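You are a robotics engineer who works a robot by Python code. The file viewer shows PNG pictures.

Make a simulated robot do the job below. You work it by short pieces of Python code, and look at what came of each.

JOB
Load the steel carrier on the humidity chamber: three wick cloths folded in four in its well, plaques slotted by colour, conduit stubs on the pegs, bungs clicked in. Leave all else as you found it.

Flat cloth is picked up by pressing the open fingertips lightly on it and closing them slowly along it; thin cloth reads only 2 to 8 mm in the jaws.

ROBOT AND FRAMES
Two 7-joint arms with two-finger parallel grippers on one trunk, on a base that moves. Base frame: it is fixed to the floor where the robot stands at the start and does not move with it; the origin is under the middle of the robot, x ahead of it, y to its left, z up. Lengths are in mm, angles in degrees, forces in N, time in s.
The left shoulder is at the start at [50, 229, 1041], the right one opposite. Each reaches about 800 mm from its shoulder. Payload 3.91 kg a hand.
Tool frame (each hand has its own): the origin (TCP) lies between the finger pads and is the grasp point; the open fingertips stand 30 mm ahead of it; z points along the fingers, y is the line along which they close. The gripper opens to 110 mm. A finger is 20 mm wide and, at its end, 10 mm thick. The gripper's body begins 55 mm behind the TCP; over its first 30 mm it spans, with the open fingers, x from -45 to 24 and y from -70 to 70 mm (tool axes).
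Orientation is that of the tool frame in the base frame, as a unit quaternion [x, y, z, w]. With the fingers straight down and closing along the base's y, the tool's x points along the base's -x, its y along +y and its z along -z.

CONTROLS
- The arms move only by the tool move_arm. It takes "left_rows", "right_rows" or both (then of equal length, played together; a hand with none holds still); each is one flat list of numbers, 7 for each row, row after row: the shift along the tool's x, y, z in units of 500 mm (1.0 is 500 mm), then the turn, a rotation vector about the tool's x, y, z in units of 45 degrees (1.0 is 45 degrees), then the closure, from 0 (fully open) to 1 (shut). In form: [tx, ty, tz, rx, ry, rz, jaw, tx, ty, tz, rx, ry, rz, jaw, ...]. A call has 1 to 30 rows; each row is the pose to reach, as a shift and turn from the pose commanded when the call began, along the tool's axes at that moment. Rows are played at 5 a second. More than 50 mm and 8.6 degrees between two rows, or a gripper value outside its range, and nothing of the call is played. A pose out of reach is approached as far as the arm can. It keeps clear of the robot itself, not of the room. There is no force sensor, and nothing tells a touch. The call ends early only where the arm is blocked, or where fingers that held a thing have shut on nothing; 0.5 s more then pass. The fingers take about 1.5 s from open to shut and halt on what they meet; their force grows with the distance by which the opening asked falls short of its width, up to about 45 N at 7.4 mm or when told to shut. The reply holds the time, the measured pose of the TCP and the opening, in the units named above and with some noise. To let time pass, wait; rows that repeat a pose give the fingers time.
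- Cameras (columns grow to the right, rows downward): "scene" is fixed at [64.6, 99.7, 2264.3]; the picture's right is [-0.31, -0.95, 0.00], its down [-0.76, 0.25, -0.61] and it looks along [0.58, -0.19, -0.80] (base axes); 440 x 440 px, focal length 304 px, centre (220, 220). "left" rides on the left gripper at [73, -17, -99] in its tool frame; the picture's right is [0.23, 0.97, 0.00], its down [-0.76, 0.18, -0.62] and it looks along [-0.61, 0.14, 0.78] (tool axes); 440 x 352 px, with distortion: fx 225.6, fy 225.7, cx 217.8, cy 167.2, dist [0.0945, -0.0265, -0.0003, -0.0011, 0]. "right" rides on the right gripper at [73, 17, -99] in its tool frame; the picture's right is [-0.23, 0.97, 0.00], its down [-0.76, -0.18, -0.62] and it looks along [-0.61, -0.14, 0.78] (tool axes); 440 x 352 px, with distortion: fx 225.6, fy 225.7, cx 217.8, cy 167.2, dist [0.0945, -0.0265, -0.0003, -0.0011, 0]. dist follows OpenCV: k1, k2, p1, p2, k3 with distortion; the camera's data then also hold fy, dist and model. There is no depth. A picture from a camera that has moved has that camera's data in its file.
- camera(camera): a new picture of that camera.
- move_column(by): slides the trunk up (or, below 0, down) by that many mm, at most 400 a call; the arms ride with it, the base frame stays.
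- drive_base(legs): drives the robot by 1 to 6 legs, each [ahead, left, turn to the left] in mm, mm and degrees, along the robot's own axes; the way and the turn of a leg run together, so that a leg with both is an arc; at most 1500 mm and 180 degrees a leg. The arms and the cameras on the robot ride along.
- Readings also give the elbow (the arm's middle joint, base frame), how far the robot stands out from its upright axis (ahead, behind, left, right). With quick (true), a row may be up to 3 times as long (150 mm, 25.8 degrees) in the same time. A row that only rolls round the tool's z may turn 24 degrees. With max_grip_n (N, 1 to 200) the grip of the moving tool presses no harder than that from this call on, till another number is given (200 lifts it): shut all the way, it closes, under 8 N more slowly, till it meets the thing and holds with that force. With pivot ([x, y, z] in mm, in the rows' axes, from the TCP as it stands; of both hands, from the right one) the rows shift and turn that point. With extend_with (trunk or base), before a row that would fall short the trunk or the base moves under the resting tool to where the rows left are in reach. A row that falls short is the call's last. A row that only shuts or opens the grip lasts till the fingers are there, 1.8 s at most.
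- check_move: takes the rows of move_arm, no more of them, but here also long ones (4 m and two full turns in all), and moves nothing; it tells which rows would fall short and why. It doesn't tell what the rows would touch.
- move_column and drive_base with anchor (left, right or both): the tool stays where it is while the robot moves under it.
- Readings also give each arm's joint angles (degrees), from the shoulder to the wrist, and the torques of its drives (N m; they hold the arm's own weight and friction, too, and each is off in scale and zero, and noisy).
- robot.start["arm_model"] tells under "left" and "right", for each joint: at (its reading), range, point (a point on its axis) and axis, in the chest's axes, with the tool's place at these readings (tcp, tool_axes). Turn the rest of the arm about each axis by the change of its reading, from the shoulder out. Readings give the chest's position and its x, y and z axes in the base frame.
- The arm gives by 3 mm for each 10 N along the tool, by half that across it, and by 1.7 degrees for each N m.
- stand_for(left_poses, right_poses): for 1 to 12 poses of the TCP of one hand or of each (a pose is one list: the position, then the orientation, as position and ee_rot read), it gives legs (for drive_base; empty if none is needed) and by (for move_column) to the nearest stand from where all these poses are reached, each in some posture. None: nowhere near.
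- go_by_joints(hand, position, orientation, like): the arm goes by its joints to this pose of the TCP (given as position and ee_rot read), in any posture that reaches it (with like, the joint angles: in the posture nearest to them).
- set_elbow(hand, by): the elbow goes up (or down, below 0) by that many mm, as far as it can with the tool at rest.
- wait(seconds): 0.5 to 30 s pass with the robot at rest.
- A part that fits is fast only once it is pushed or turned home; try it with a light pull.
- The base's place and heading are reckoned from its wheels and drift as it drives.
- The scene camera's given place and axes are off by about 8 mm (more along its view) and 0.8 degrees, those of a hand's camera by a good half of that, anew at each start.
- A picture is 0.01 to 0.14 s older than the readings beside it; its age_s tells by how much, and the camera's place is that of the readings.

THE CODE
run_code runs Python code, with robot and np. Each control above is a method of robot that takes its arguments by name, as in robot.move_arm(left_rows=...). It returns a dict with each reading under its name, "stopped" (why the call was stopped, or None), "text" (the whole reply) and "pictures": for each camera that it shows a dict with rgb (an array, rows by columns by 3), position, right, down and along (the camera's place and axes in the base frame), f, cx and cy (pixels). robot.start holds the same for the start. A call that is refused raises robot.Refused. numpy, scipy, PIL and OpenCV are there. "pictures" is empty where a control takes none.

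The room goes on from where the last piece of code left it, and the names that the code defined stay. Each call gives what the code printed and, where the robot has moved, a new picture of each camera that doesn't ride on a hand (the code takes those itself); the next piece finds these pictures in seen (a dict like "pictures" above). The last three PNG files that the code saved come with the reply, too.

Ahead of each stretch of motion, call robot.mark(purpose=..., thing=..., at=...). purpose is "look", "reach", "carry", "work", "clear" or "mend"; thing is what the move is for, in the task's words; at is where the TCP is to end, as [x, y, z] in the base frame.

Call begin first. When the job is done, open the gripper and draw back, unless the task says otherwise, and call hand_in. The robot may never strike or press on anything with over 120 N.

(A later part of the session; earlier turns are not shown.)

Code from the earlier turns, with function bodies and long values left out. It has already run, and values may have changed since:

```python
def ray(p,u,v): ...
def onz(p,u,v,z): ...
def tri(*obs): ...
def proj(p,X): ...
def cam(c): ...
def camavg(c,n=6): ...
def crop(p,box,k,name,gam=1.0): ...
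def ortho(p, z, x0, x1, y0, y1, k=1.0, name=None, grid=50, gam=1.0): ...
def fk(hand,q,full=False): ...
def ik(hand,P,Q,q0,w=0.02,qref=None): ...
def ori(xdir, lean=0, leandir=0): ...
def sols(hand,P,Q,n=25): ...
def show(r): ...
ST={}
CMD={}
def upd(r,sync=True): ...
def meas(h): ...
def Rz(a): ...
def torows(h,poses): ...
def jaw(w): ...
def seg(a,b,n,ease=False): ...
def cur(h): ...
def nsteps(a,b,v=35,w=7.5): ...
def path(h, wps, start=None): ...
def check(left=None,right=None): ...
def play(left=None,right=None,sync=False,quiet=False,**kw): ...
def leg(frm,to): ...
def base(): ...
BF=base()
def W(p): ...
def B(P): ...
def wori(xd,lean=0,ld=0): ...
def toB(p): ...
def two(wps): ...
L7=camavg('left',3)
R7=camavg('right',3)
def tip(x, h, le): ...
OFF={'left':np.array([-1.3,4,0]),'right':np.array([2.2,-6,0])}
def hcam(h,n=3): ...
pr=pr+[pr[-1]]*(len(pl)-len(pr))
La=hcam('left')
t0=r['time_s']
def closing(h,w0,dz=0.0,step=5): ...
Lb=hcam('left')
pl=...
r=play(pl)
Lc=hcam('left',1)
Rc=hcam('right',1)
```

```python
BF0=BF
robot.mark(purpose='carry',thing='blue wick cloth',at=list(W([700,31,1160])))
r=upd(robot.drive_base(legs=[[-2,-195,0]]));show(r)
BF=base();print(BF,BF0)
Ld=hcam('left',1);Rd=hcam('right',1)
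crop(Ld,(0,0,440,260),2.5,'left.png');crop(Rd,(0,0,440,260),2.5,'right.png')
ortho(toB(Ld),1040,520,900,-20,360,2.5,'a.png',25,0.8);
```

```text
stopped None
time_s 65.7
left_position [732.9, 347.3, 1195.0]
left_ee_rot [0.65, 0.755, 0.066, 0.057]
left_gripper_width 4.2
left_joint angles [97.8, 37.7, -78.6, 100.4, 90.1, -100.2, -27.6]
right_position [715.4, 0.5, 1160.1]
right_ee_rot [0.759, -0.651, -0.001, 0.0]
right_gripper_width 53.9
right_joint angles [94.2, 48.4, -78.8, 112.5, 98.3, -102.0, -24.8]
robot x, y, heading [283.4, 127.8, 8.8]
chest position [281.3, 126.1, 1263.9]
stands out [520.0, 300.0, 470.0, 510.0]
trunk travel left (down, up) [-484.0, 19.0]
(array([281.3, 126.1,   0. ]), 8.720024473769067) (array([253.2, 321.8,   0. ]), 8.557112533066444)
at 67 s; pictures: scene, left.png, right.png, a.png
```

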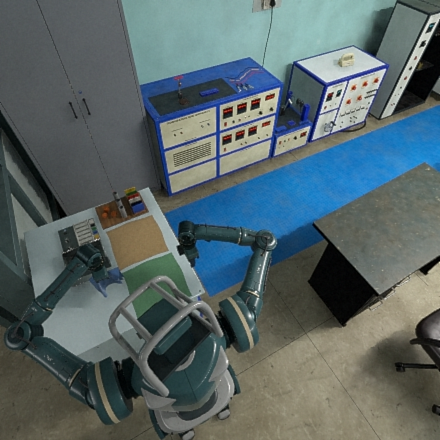

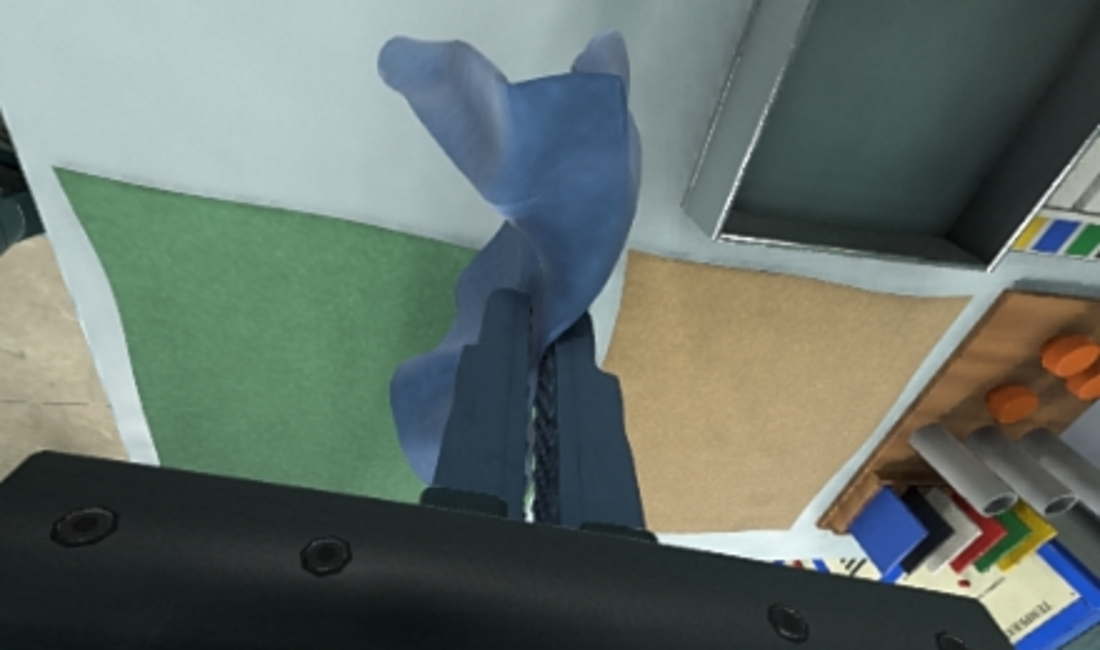

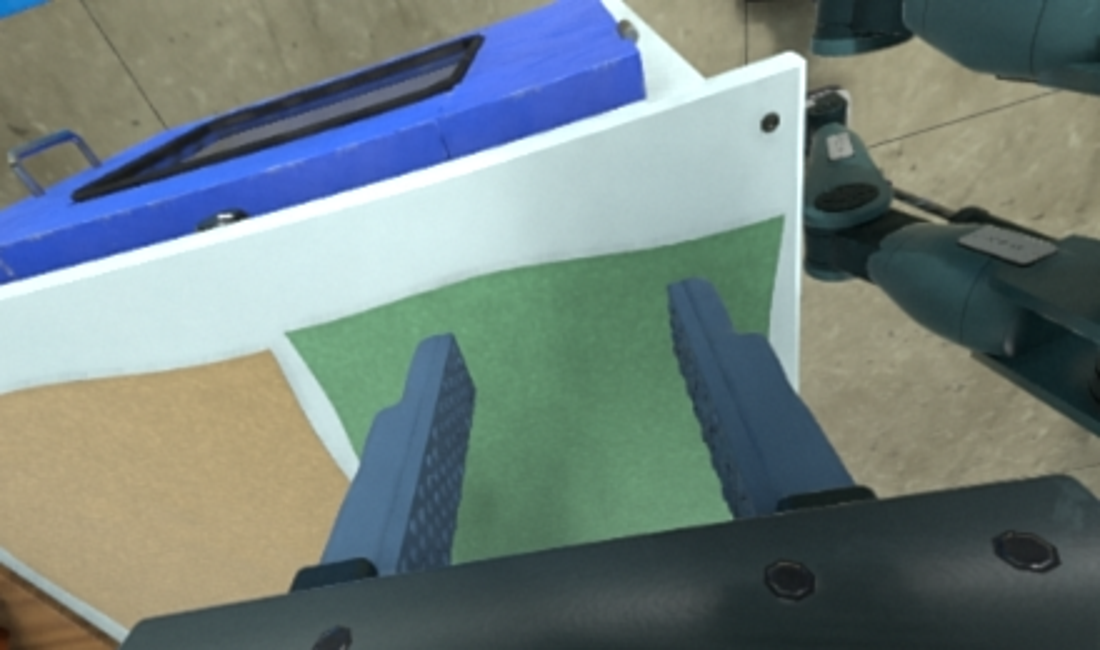

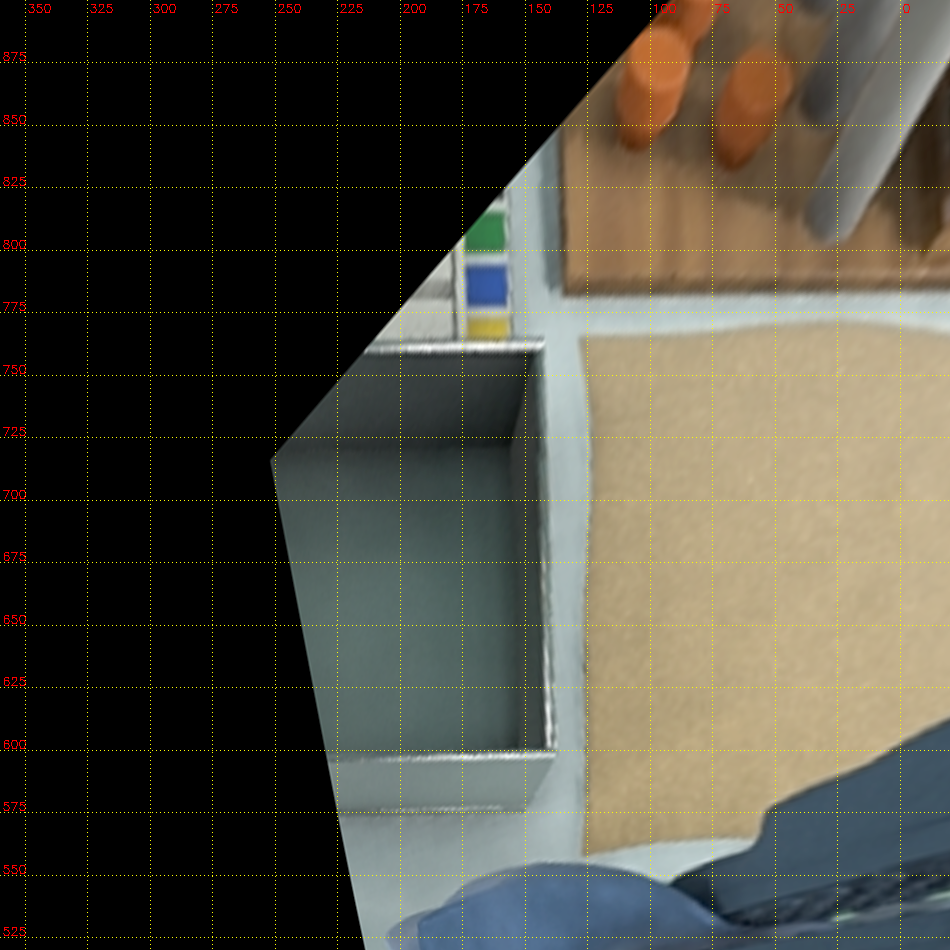

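```python
WY=229
def lp(x,h,le,j,n,y=None):
    a,z,_=tip(x,h,le);return (W([a,WY if y is None else y,z]),wori(90,le,0),j,n)
pl=path('left',[lp(600,172,25,1,-4,200),lp(700,165,40,1,-4),lp(735,135,45,1,-3)])
print(check(pl))
r=play(pl)
Le=hcam('left',1)
crop(Le,(0,0,440,260),2.5,'left.png')
crop(camavg('scene',3),(20,190,180,350),6,'a.png')
```

```text
every row is in reach
left B [ 714.4  229.6 1153.4] err [0.6 0.6 0.2] rot [ 0.2  0.2 -0. ] w 4.2 q [87.7, 32.6, -81.1, 67.1, 58.0, -59.9, -50.0]
at 70 s; pictures: scene, left.png, a.png
```

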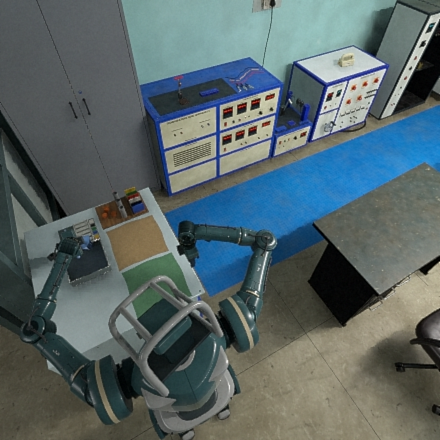

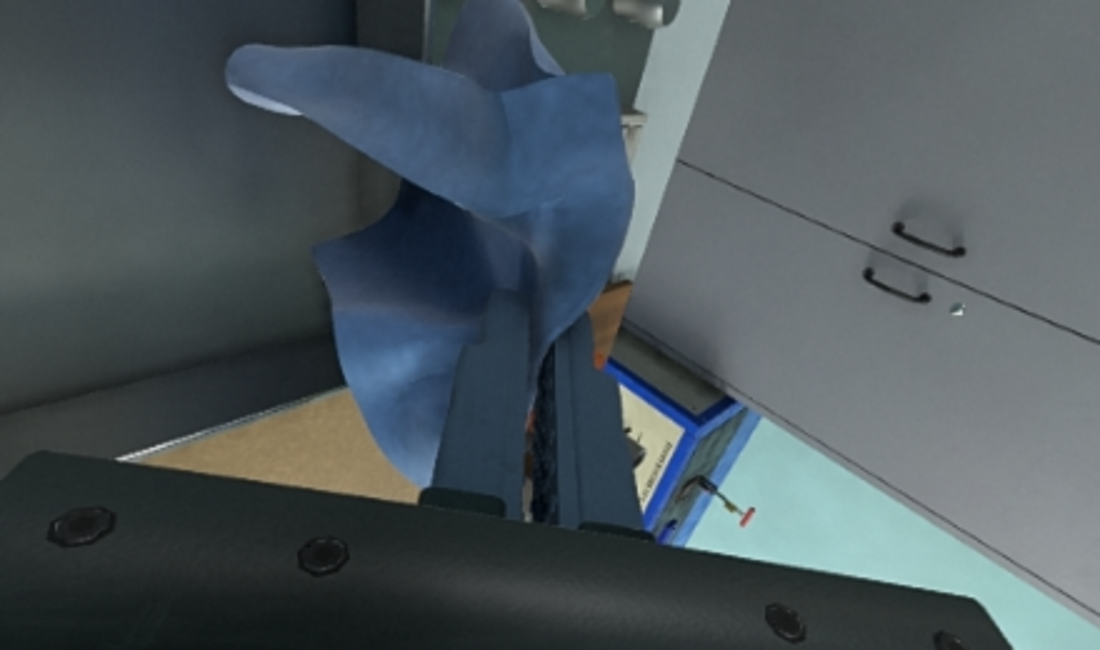

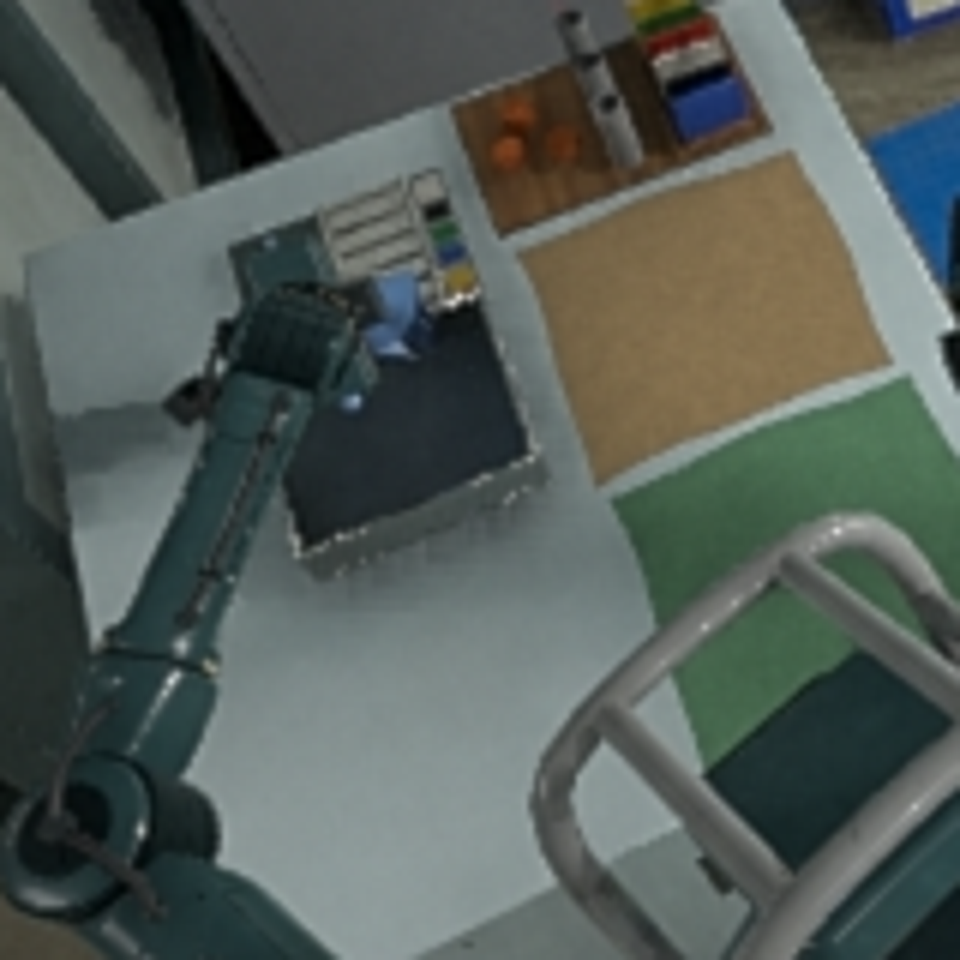

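```python
robot.mark(purpose='carry',thing='blue wick cloth',at=list(W([636,WY,1050])))
pl=path('left',[lp(738,102,48,1,-3),lp(705,76,45,1,-3),lp(675,52,38,1,-3)])
r=play(pl)
Lf=hcam('left',1)
crop(Lf,(0,0,440,260),2.5,'left.png')
crop(camavg('scene',3),(50,210,140,300),10,'a.png',0.8)
```

```text
left B [ 655.7  229.3 1072.4] err [-0.8  0.3 -0.2] rot [-0.1 -0.1  0.1] w 4.2 q [81.7, 39.5, -84.7, 80.8, 56.4, -61.4, -41.6]
at 72 s; pictures: scene, left.png, a.png
```

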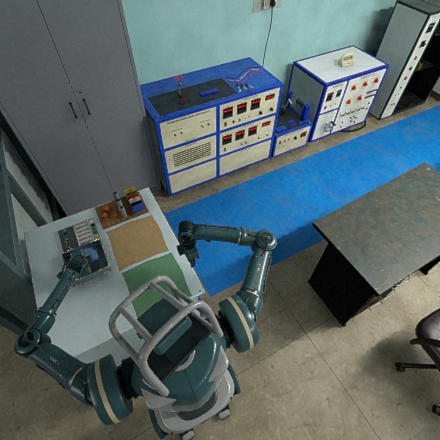

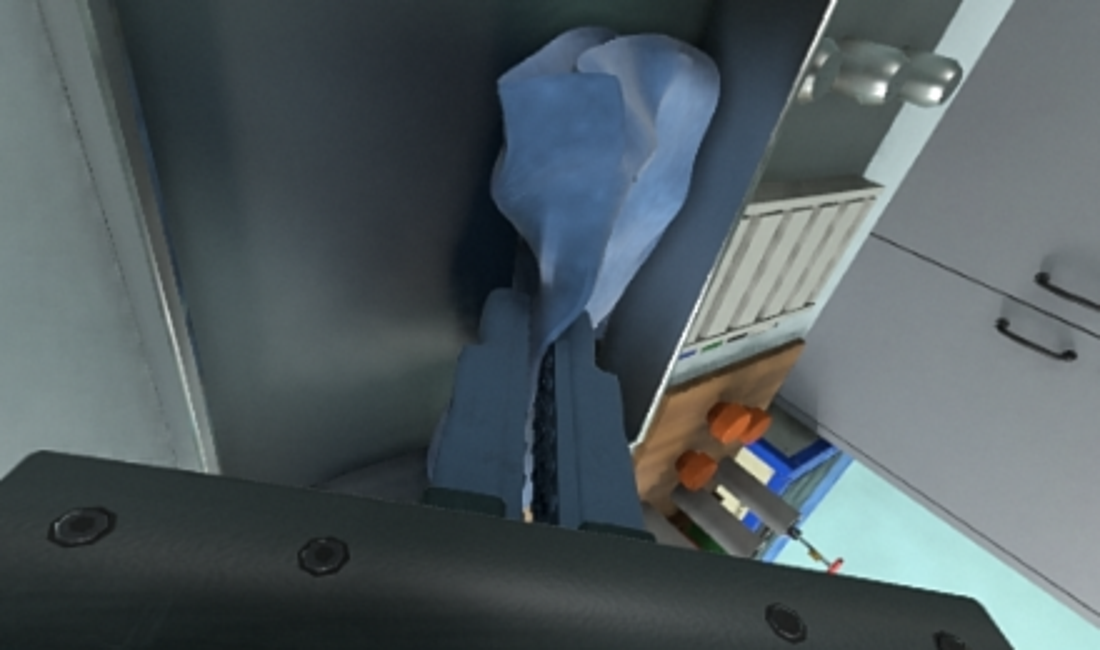

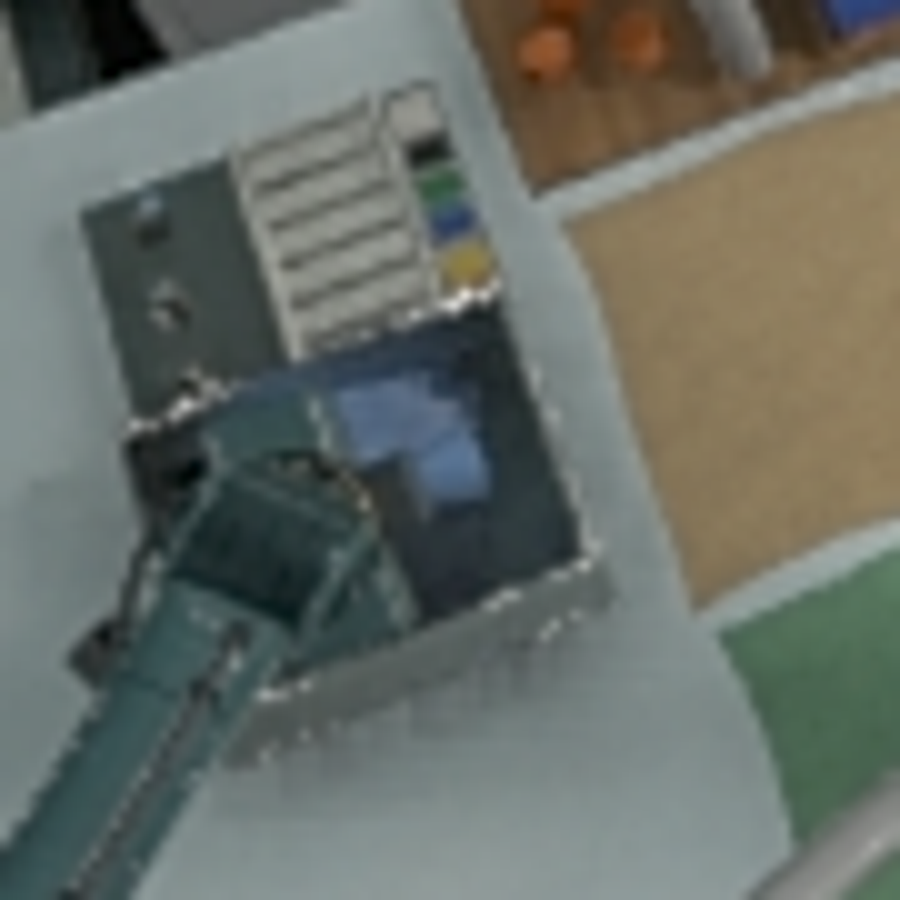

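```python
pl=path('left',[lp(655,32,32,1,-2),lp(645,22,28,1,-2)])
r=play(pl)
robot.mark(purpose='clear',thing='blue wick cloth',at=list(W([580,WY,1160])))
pl=path('left',[lp(645,22,28,jaw(20),-1),lp(635,36,26,jaw(22),-2),lp(624,62,24,jaw(24),-2),lp(615,100,22,jaw(40),-2),lp(610,140,18,jaw(54),-2)])
r=play(pl)
Lg=hcam('left',2)
crop(Lg,(0,0,440,260),2.5,'left.png')
crop(camavg('scene',3),(50,210,140,300),10,'a.png',0.8)
ortho(toB(Lg),1008,560,800,110,350,4,'b.png',25,0.8);
```

```text
left B [ 631.   229.9 1045.5] err [0.1 0.9 0. ] rot [-0.3 -0.   0.1] w 4.2 q [80.8, 39.1, -84.7, 79.6, 63.9, -67.2, -45.3]
left B [ 600.8  229.1 1165.8] err [0.  0.1 0.3] rot [-0.2  0.1  0. ] w 53.9 q [93.4, 37.9, -80.0, 78.1, 78.7, -88.5, -50.7]
at 76 s; pictures: scene, left.png, a.png, b.png
```

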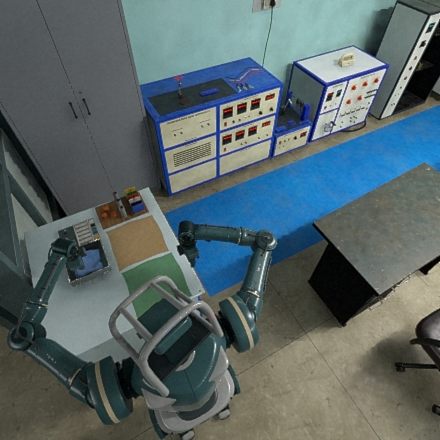

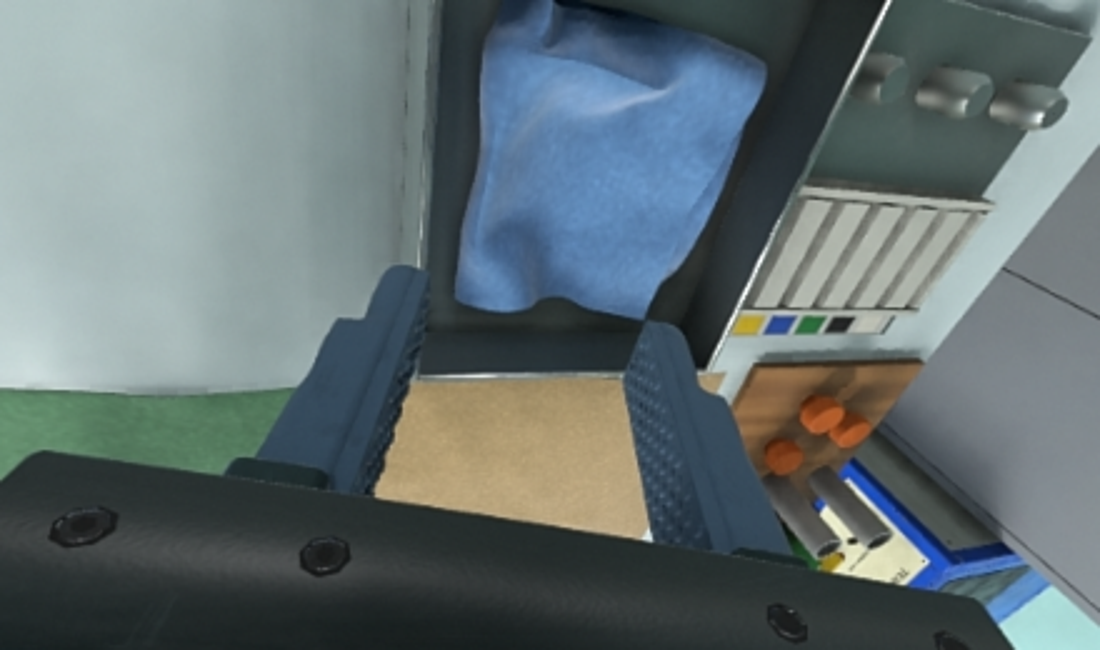

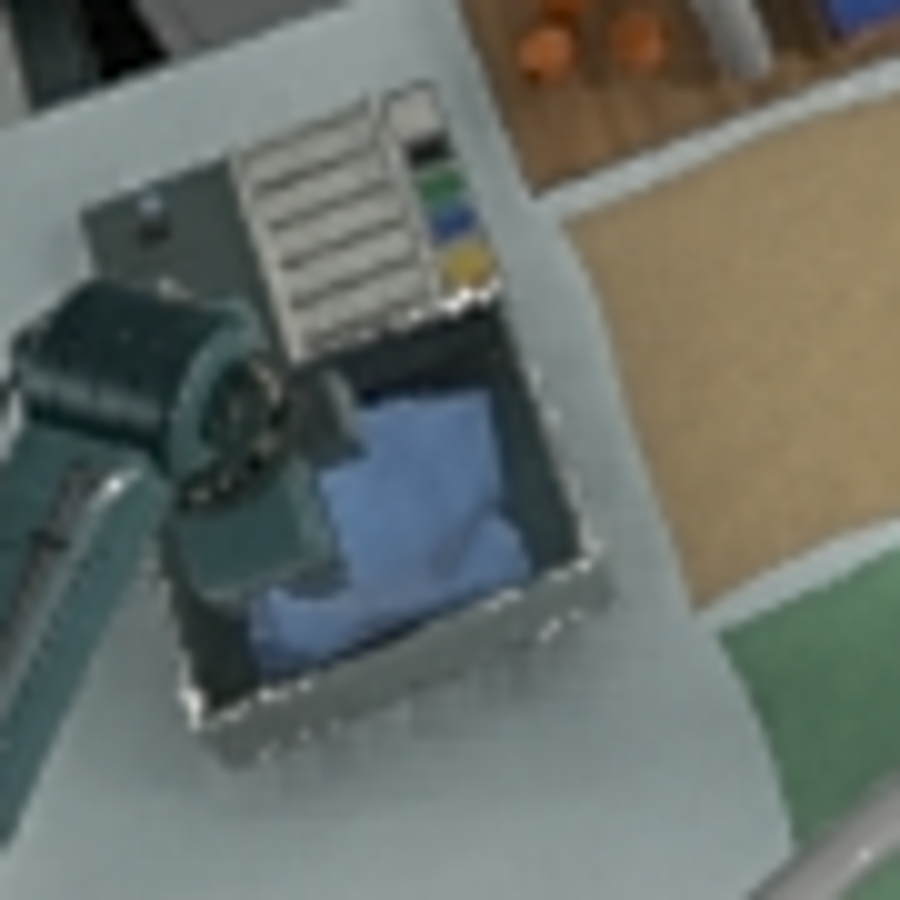

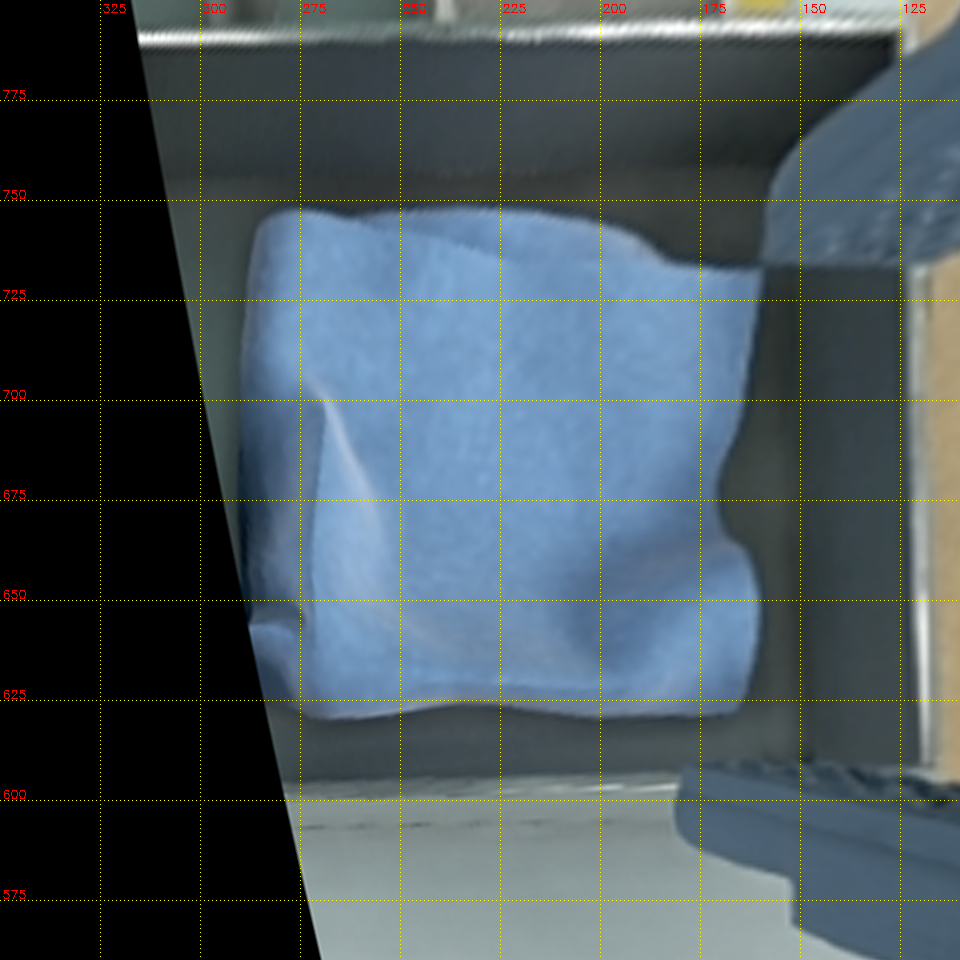

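```python
for n,p,u,v in (('NL',Ld,53,166),('NL',Rc,788,312),('FL',Rc,340,406),('NR',Rd,786,214),('FR',Rd,285,332),('table corner',Rd,803,55),('brown NR',Rd,270,350)):
    print(n,B(onz(p,u/2.5,v/2.5,999)))
ortho(toB(Rd),999,270,700,-250,100,2.2,'right.png',25);ortho(toB(Ld),999,270,700,-150,200,2.2,'left.png',25);
```

```text
NL [313.5 103.  999. ]
NL [311.8  94.4 999. ]
FL [559.2  96.8 999. ]
NR [ 313.3 -153.1  999. ]
FR [ 563.  -149.6  999. ]
table corner [ 310.2 -212.6  999. ]
brown NR [ 576.  -141.5  999. ]
at 76 s; pictures: right.png, left.png
```

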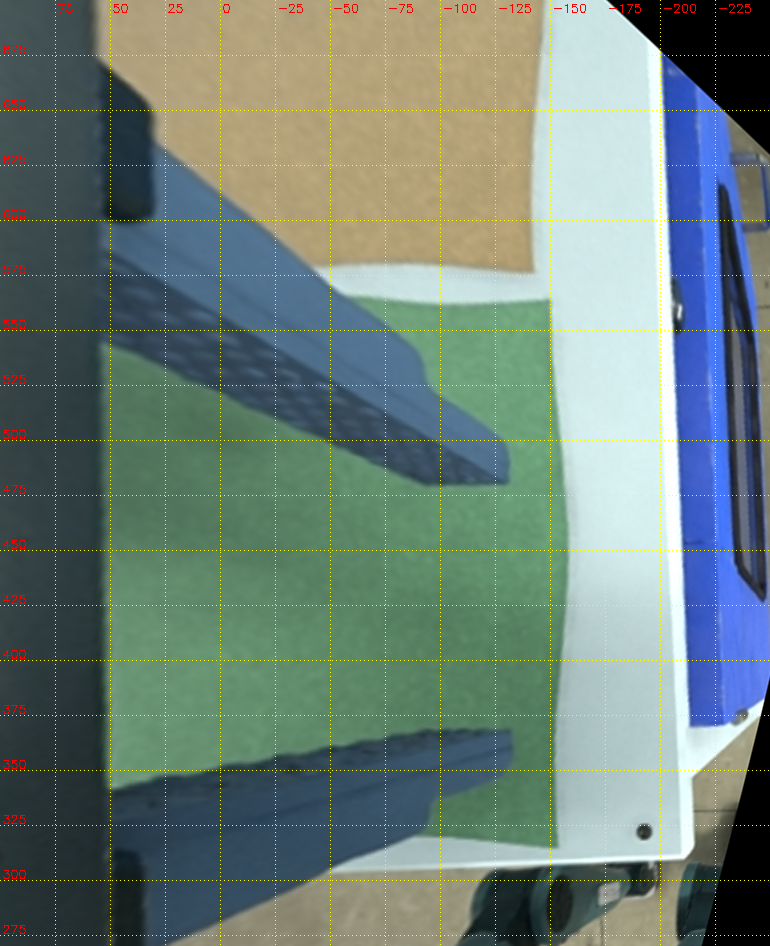

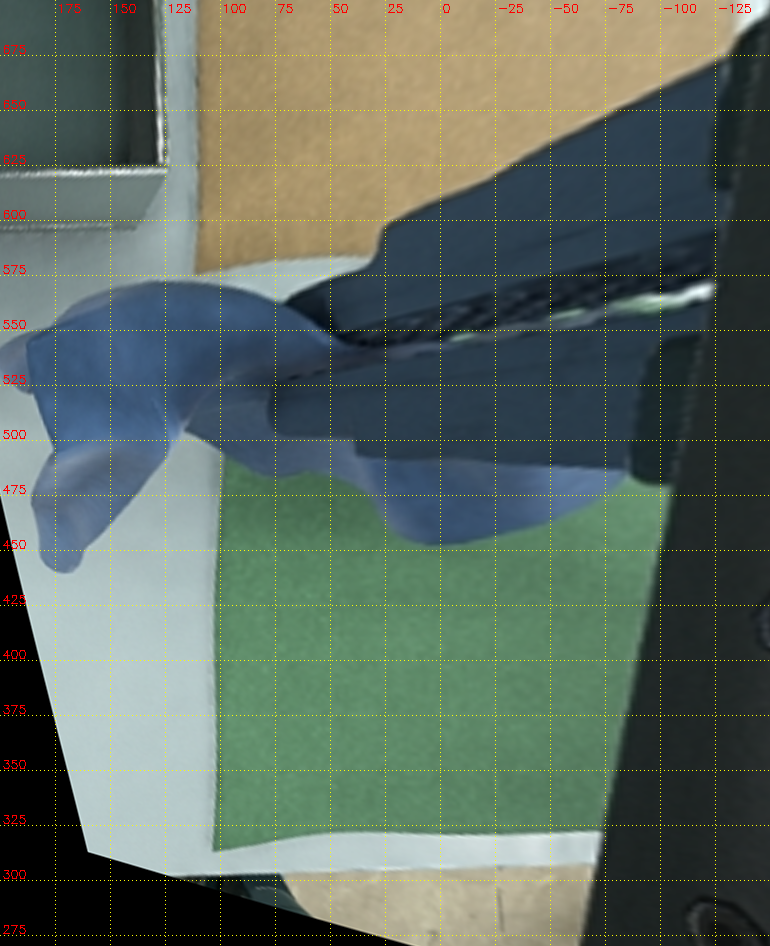

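```python
cx,cy,hs=441,-28,90
robot.mark(purpose='reach',thing='green wick cloth',at=list(W([cx,cy+hs,1028])))
pl=path('left',[(W([500,140,1130]),wori(90,8,0),jaw(60),-4),(W([cx+5,cy+hs+5,1065]),wori(90),None,-4),(W([cx,cy+hs,1040]),None,None,-2)])
pr=seg(cur('right'),(W([cx,cy-hs,1040]),wori(-90),jaw(60)),10,True)
print(check(pl,pr))
r=play(pl,pr)
Lh=hcam('left');Rh=hcam('right')
ortho(toB(Lh),999,280,610,-20,140,3,'left.png',25);ortho(toB(Rh),999,280,610,-200,-40,3,'right.png',25);
crop(camavg('scene',5),(50,210,140,300),10,'a.png',0.8)
```

```text
every row is in reach
left B [ 440.5   62.1 1039.8] err [-0.5  0.1 -0.2] rot [ 0.3 -0.2  0.3] w 58.8 q [82.7, 25.3, -87.2, 99.2, 83.2, -90.9, -16.1]
right B [ 441.4 -118.1 1039.6] err [ 0.4 -0.1 -0.4] rot [0.1 0.2 0. ] w 59.8 q [82.0, 35.0, -86.3, 103.7, 83.7, -90.5, -21.6]
at 78 s; pictures: scene, left.png, right.png, a.png
```

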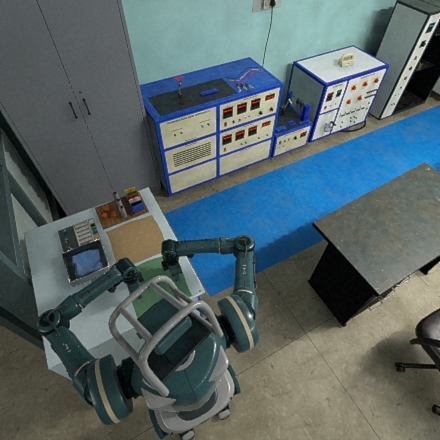

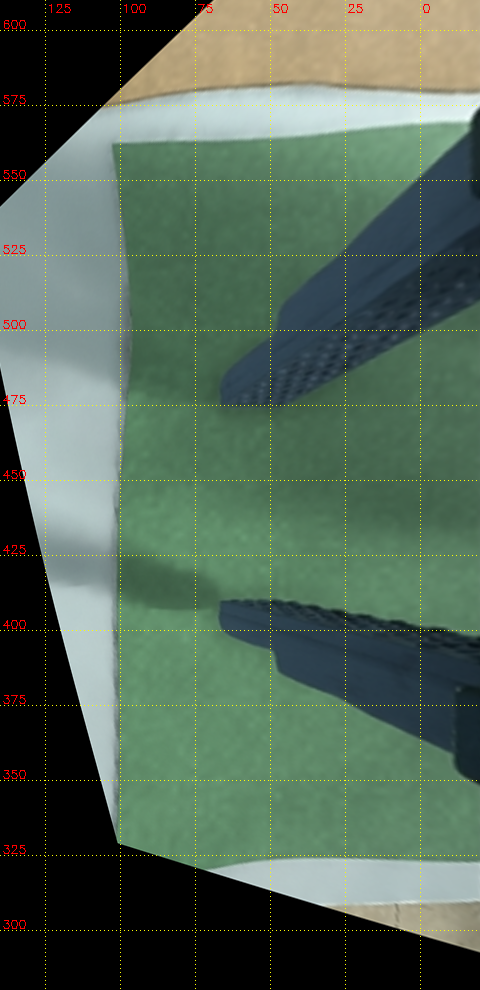

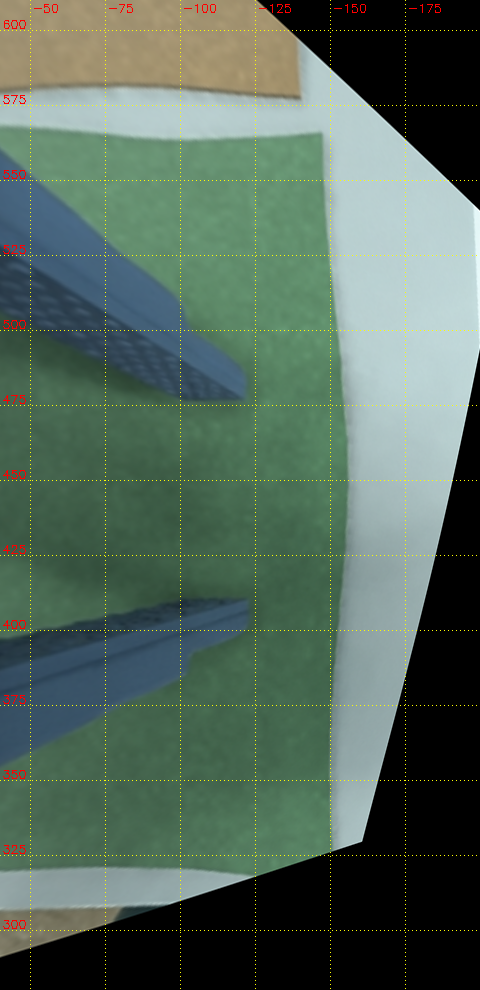

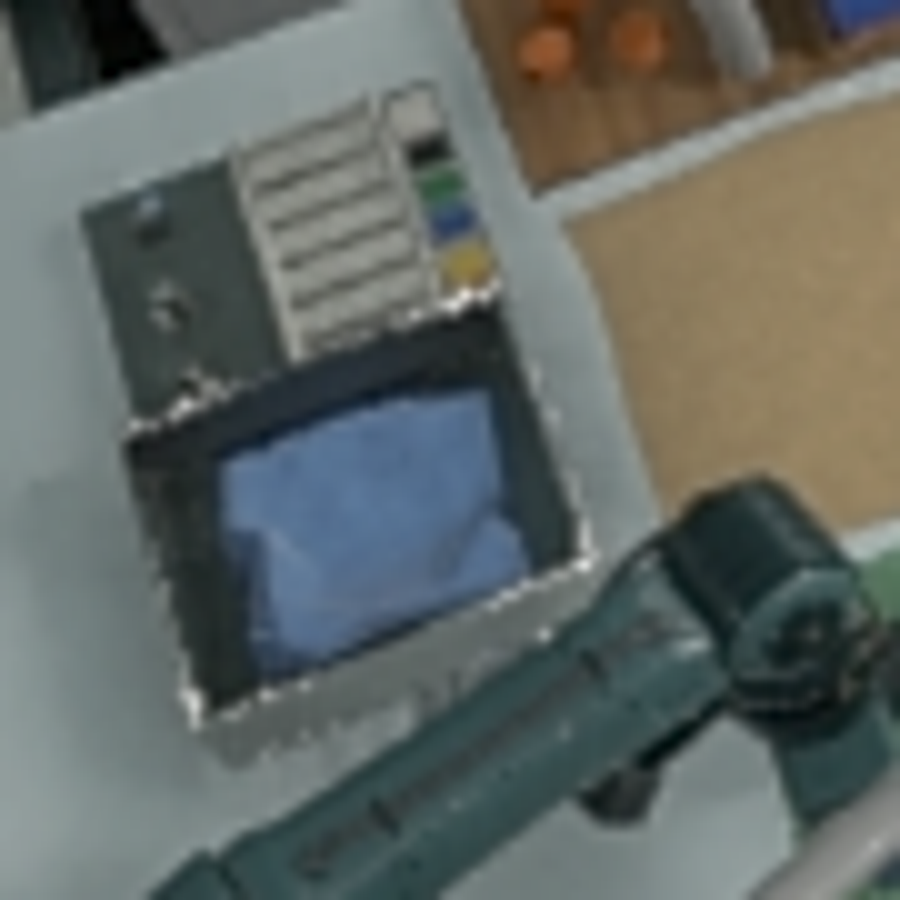

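```python
cx=442.3
def closing(h,w0,step=6):
    P,Q,j=cur(h);ws=list(np.arange(w0-step,11,-step))+[0]
    return [(P,Q,jaw(w)) for w in ws]
pl,pr=two([(cx,1032,0,None,-1),(cx,1026.5,0,None,-2)])
r=play(pl,pr)
lag=[meas(h)[0][2]-CMD[h][0][2] for h in ('left','right')];print(lag)
if min(lag)>1.0:
    robot.mark(purpose='work',thing='green wick cloth',at=list(W([cx,cy+hs,1028])))
    r=play(closing('left',60),closing('right',60))
Li=hcam('left');Ri=hcam('right')
crop(Li,(0,0,440,260),2.5,'left.png');crop(Ri,(0,0,440,260),2.5,'right.png')
```

```text
left B [ 442.    61.9 1028.6] err [-0.3 -0.1  2.1] rot [ 0.1 -0.2  0.3] w 58.8 q [81.5, 25.2, -87.8, 98.5, 82.1, -89.8, -16.6]
right B [ 442.4 -117.7 1029.1] err [0.1 0.3 2.6] rot [0.3 0.  0. ] w 59.8 q [80.9, 34.9, -86.9, 103.2, 82.4, -89.4, -21.9]
[np.float64(2.099999999999909), np.float64(2.599999999999909)]
left B [ 442.3   61.4 1028.3] err [ 0.  -0.6  1.8] rot [-0.4 -0.3  0.2] w 2.4 q [81.2, 25.3, -87.7, 98.5, 81.8, -89.3, -16.9]
right B [ 442.5 -117.3 1028.9] err [0.2 0.7 2.4] rot [0.1 0.1 0.2] w 3.1 q [81.1, 34.7, -87.4, 103.0, 82.3, -89.1, -21.9]
at 87 s; pictures: scene, left.png, right.png
```

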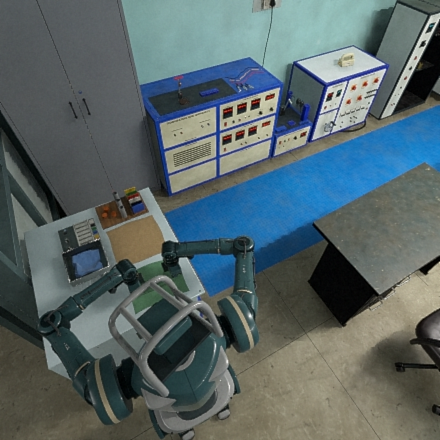

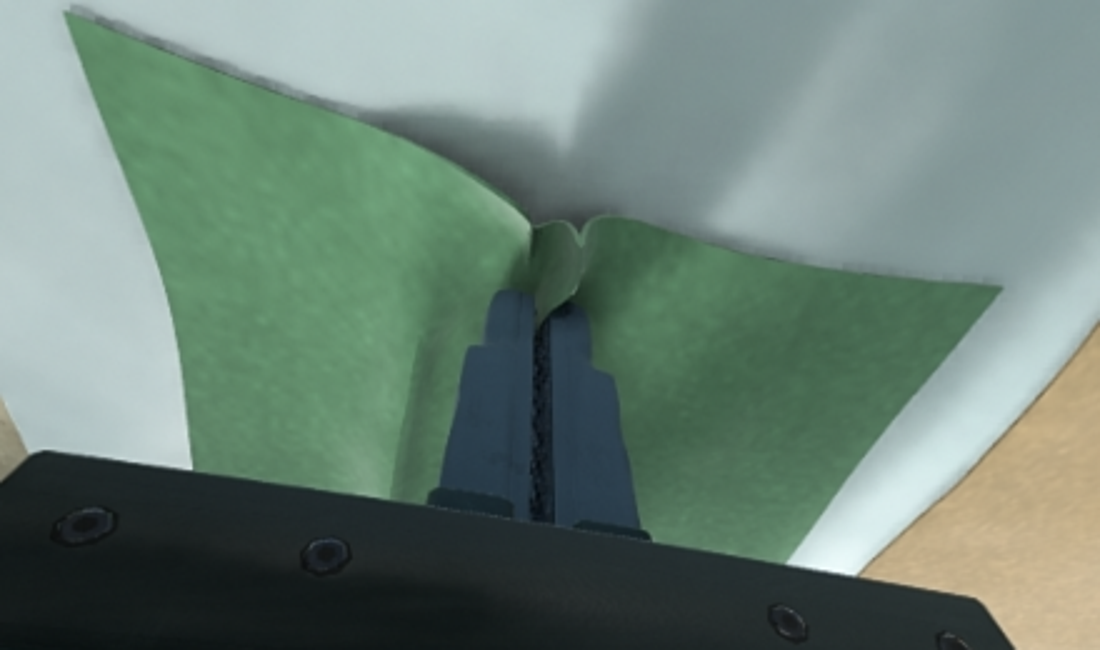

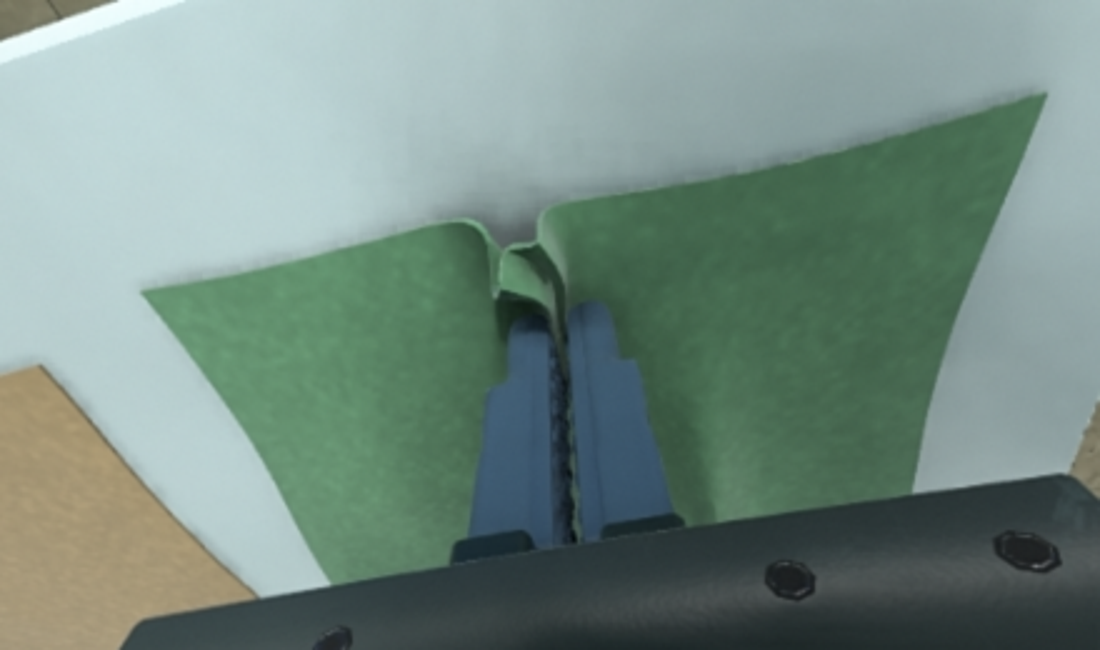

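```python
for p,pts in ((Li,((64,11),(1003,287))),(Ri,((141,292),(1047,93)))):
    print([B(onz(p,u/2.5,v/2.5,999)) for u,v in pts])
ortho(toB(Li),999,300,590,-20,140,3,'left.png',25);ortho(toB(Ri),999,300,590,-200,-40,3,'right.png',25);
```

```text
[array([349. , 103.8, 999. ]), array([548.2,  96.9, 999. ])]
[array([ 539.7, -152.6,  999. ]), array([ 342.5, -149.1,  999. ])]
at 87 s; pictures: left.png, right.png
```

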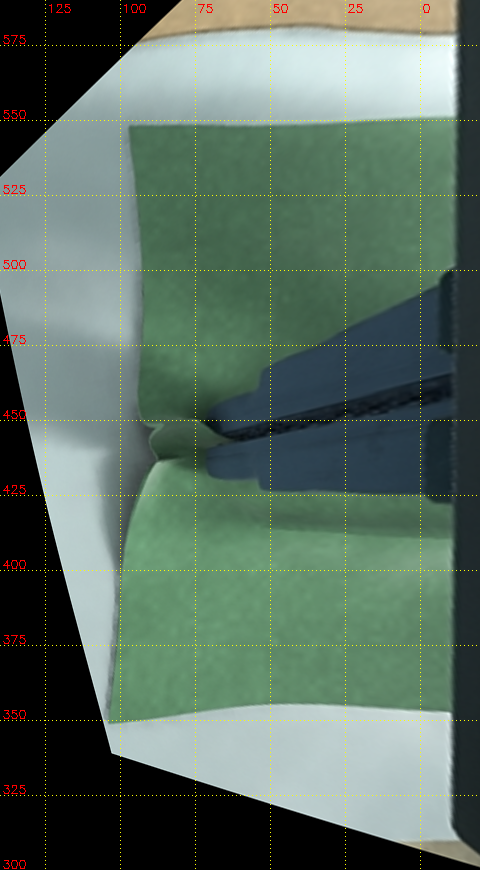

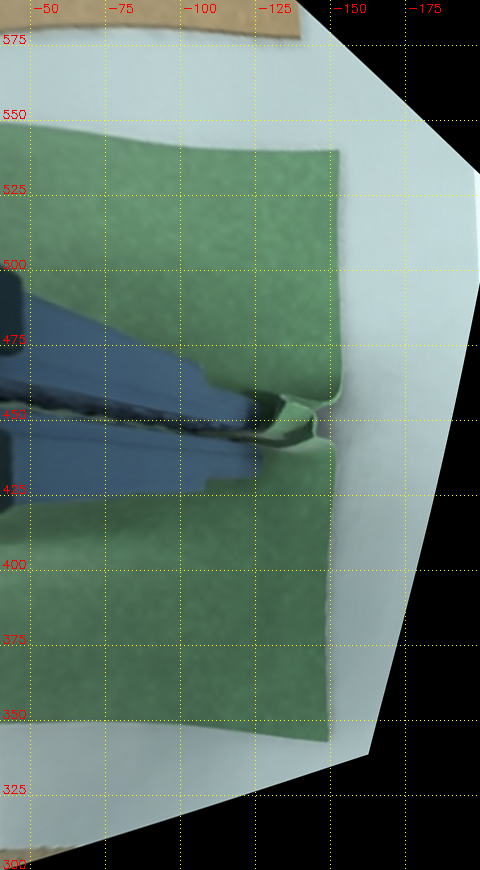

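```python
robot.mark(purpose='work',thing='green wick cloth',at=list(W([381,cy+hs,1036])))
wps=[(444,1045,0,1,-2),(465,1095,0,1,-3),(500,1140,0,1,-3),(535,1160,0,1,-4),(538,1156,1,1,-2)]
wps+=[(*tip(x,h,le),1,n) for x,h,le,n in ((520,108,6,-3),(487,74,16,-4),(450,42,28,-4),(417,21,38,-3),(398,17,40,-2))]
pl,pr=two(wps);print(len(pl),check(pl,pr))
r=play(pl,pr)
Lj=hcam('left');Rj=hcam('right')
crop(Lj,(0,0,440,260),2.5,'left.png');crop(Rj,(0,0,440,260),2.5,'right.png')
```

```text
30 every row is in reach
left B [ 378.7   62.4 1036.8] err [ 0.   0.4 -0.2] rot [-0.2 -0.1  0.2] w 2.4 q [81.7, 26.8, -101.7, 133.6, 35.9, -97.1, 18.3]
right B [ 379.3 -118.  1037.3] err [0.6 0.  0.3] rot [ 0.2 -0.1 -0. ] w 3.1 q [78.4, 40.6, -99.5, 139.7, 31.9, -93.4, 10.8]
at 94 s; pictures: scene, left.png, right.png
```

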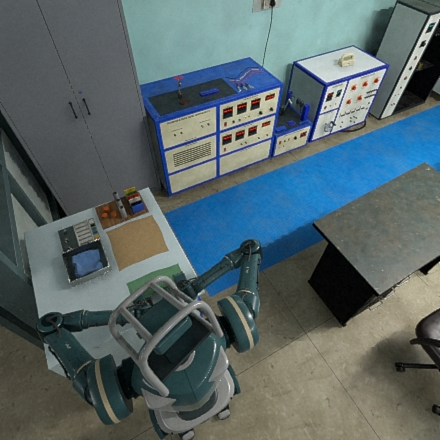

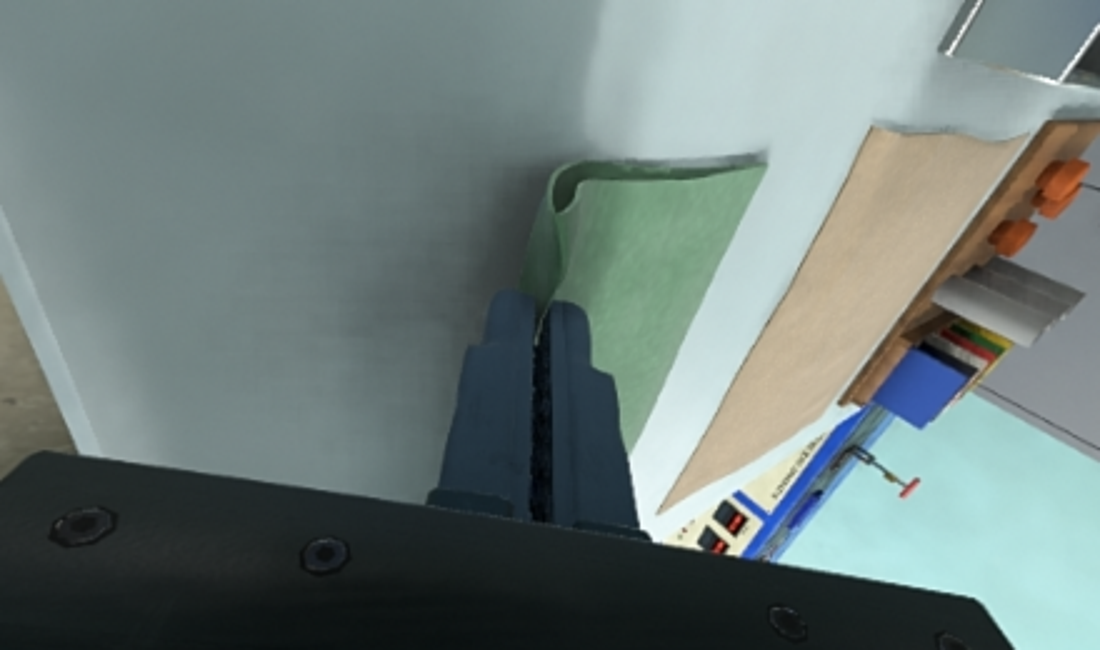

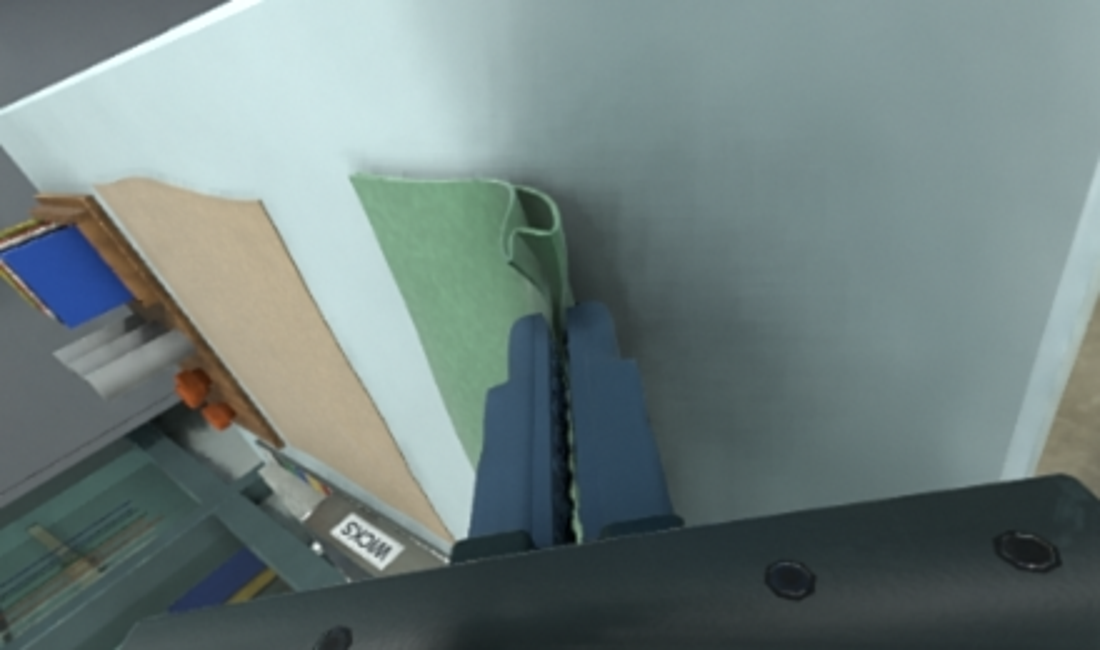

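```python
robot.mark(purpose='clear',thing='green wick cloth',at=list(W([400,cy+hs,1110])))
wps=[(*tip(398,17,40),jaw(20),-1)]+[(*tip(x,h,le),jaw(w),n) for x,h,le,w,n in ((381,22,32,22,-2),(368,34,24,24,-2),(371,62,16,36,-2))]
pl,pr=two(wps)
pr+=path('right',[(W([400,-190,1130]),wori(-90),jaw(60),-3),(W([430,-270,1165]),None,None,-3)],pr[-1])
pl+=path('left',[(W([400,55,1115]),wori(102,0,0),jaw(60),-3),(W([415,35,1120]),wori(125),None,-3)],pl[-1])
print(check(pl,pr))
r=play(pl,pr)
Lk=hcam('left');Rk=hcam('right')
crop(Lk,(0,0,440,260),2.5,'a.png')
ortho(toB(Lk),1000,330,550,-190,130,3,'left.png',25);ortho(toB(Rk),1000,330,550,-190,130,3,'right.png',25);
```

```text
every row is in reach
left B [ 415.2   35.2 1119.9] err [ 0.2  0.2 -0.1] rot [-0.  -0.1  0.1] w 60.4 q [88.3, 21.2, -79.4, 101.7, 90.4, -100.0, 25.5]
right B [ 429.9 -270.1 1165.6] err [-0.1 -0.1  0.6] rot [0.3 0.2 0. ] w 60.0 q [94.2, 58.2, -78.0, 107.4, 97.2, -103.9, -39.6]
at 97 s; pictures: scene, a.png, left.png, right.png
```

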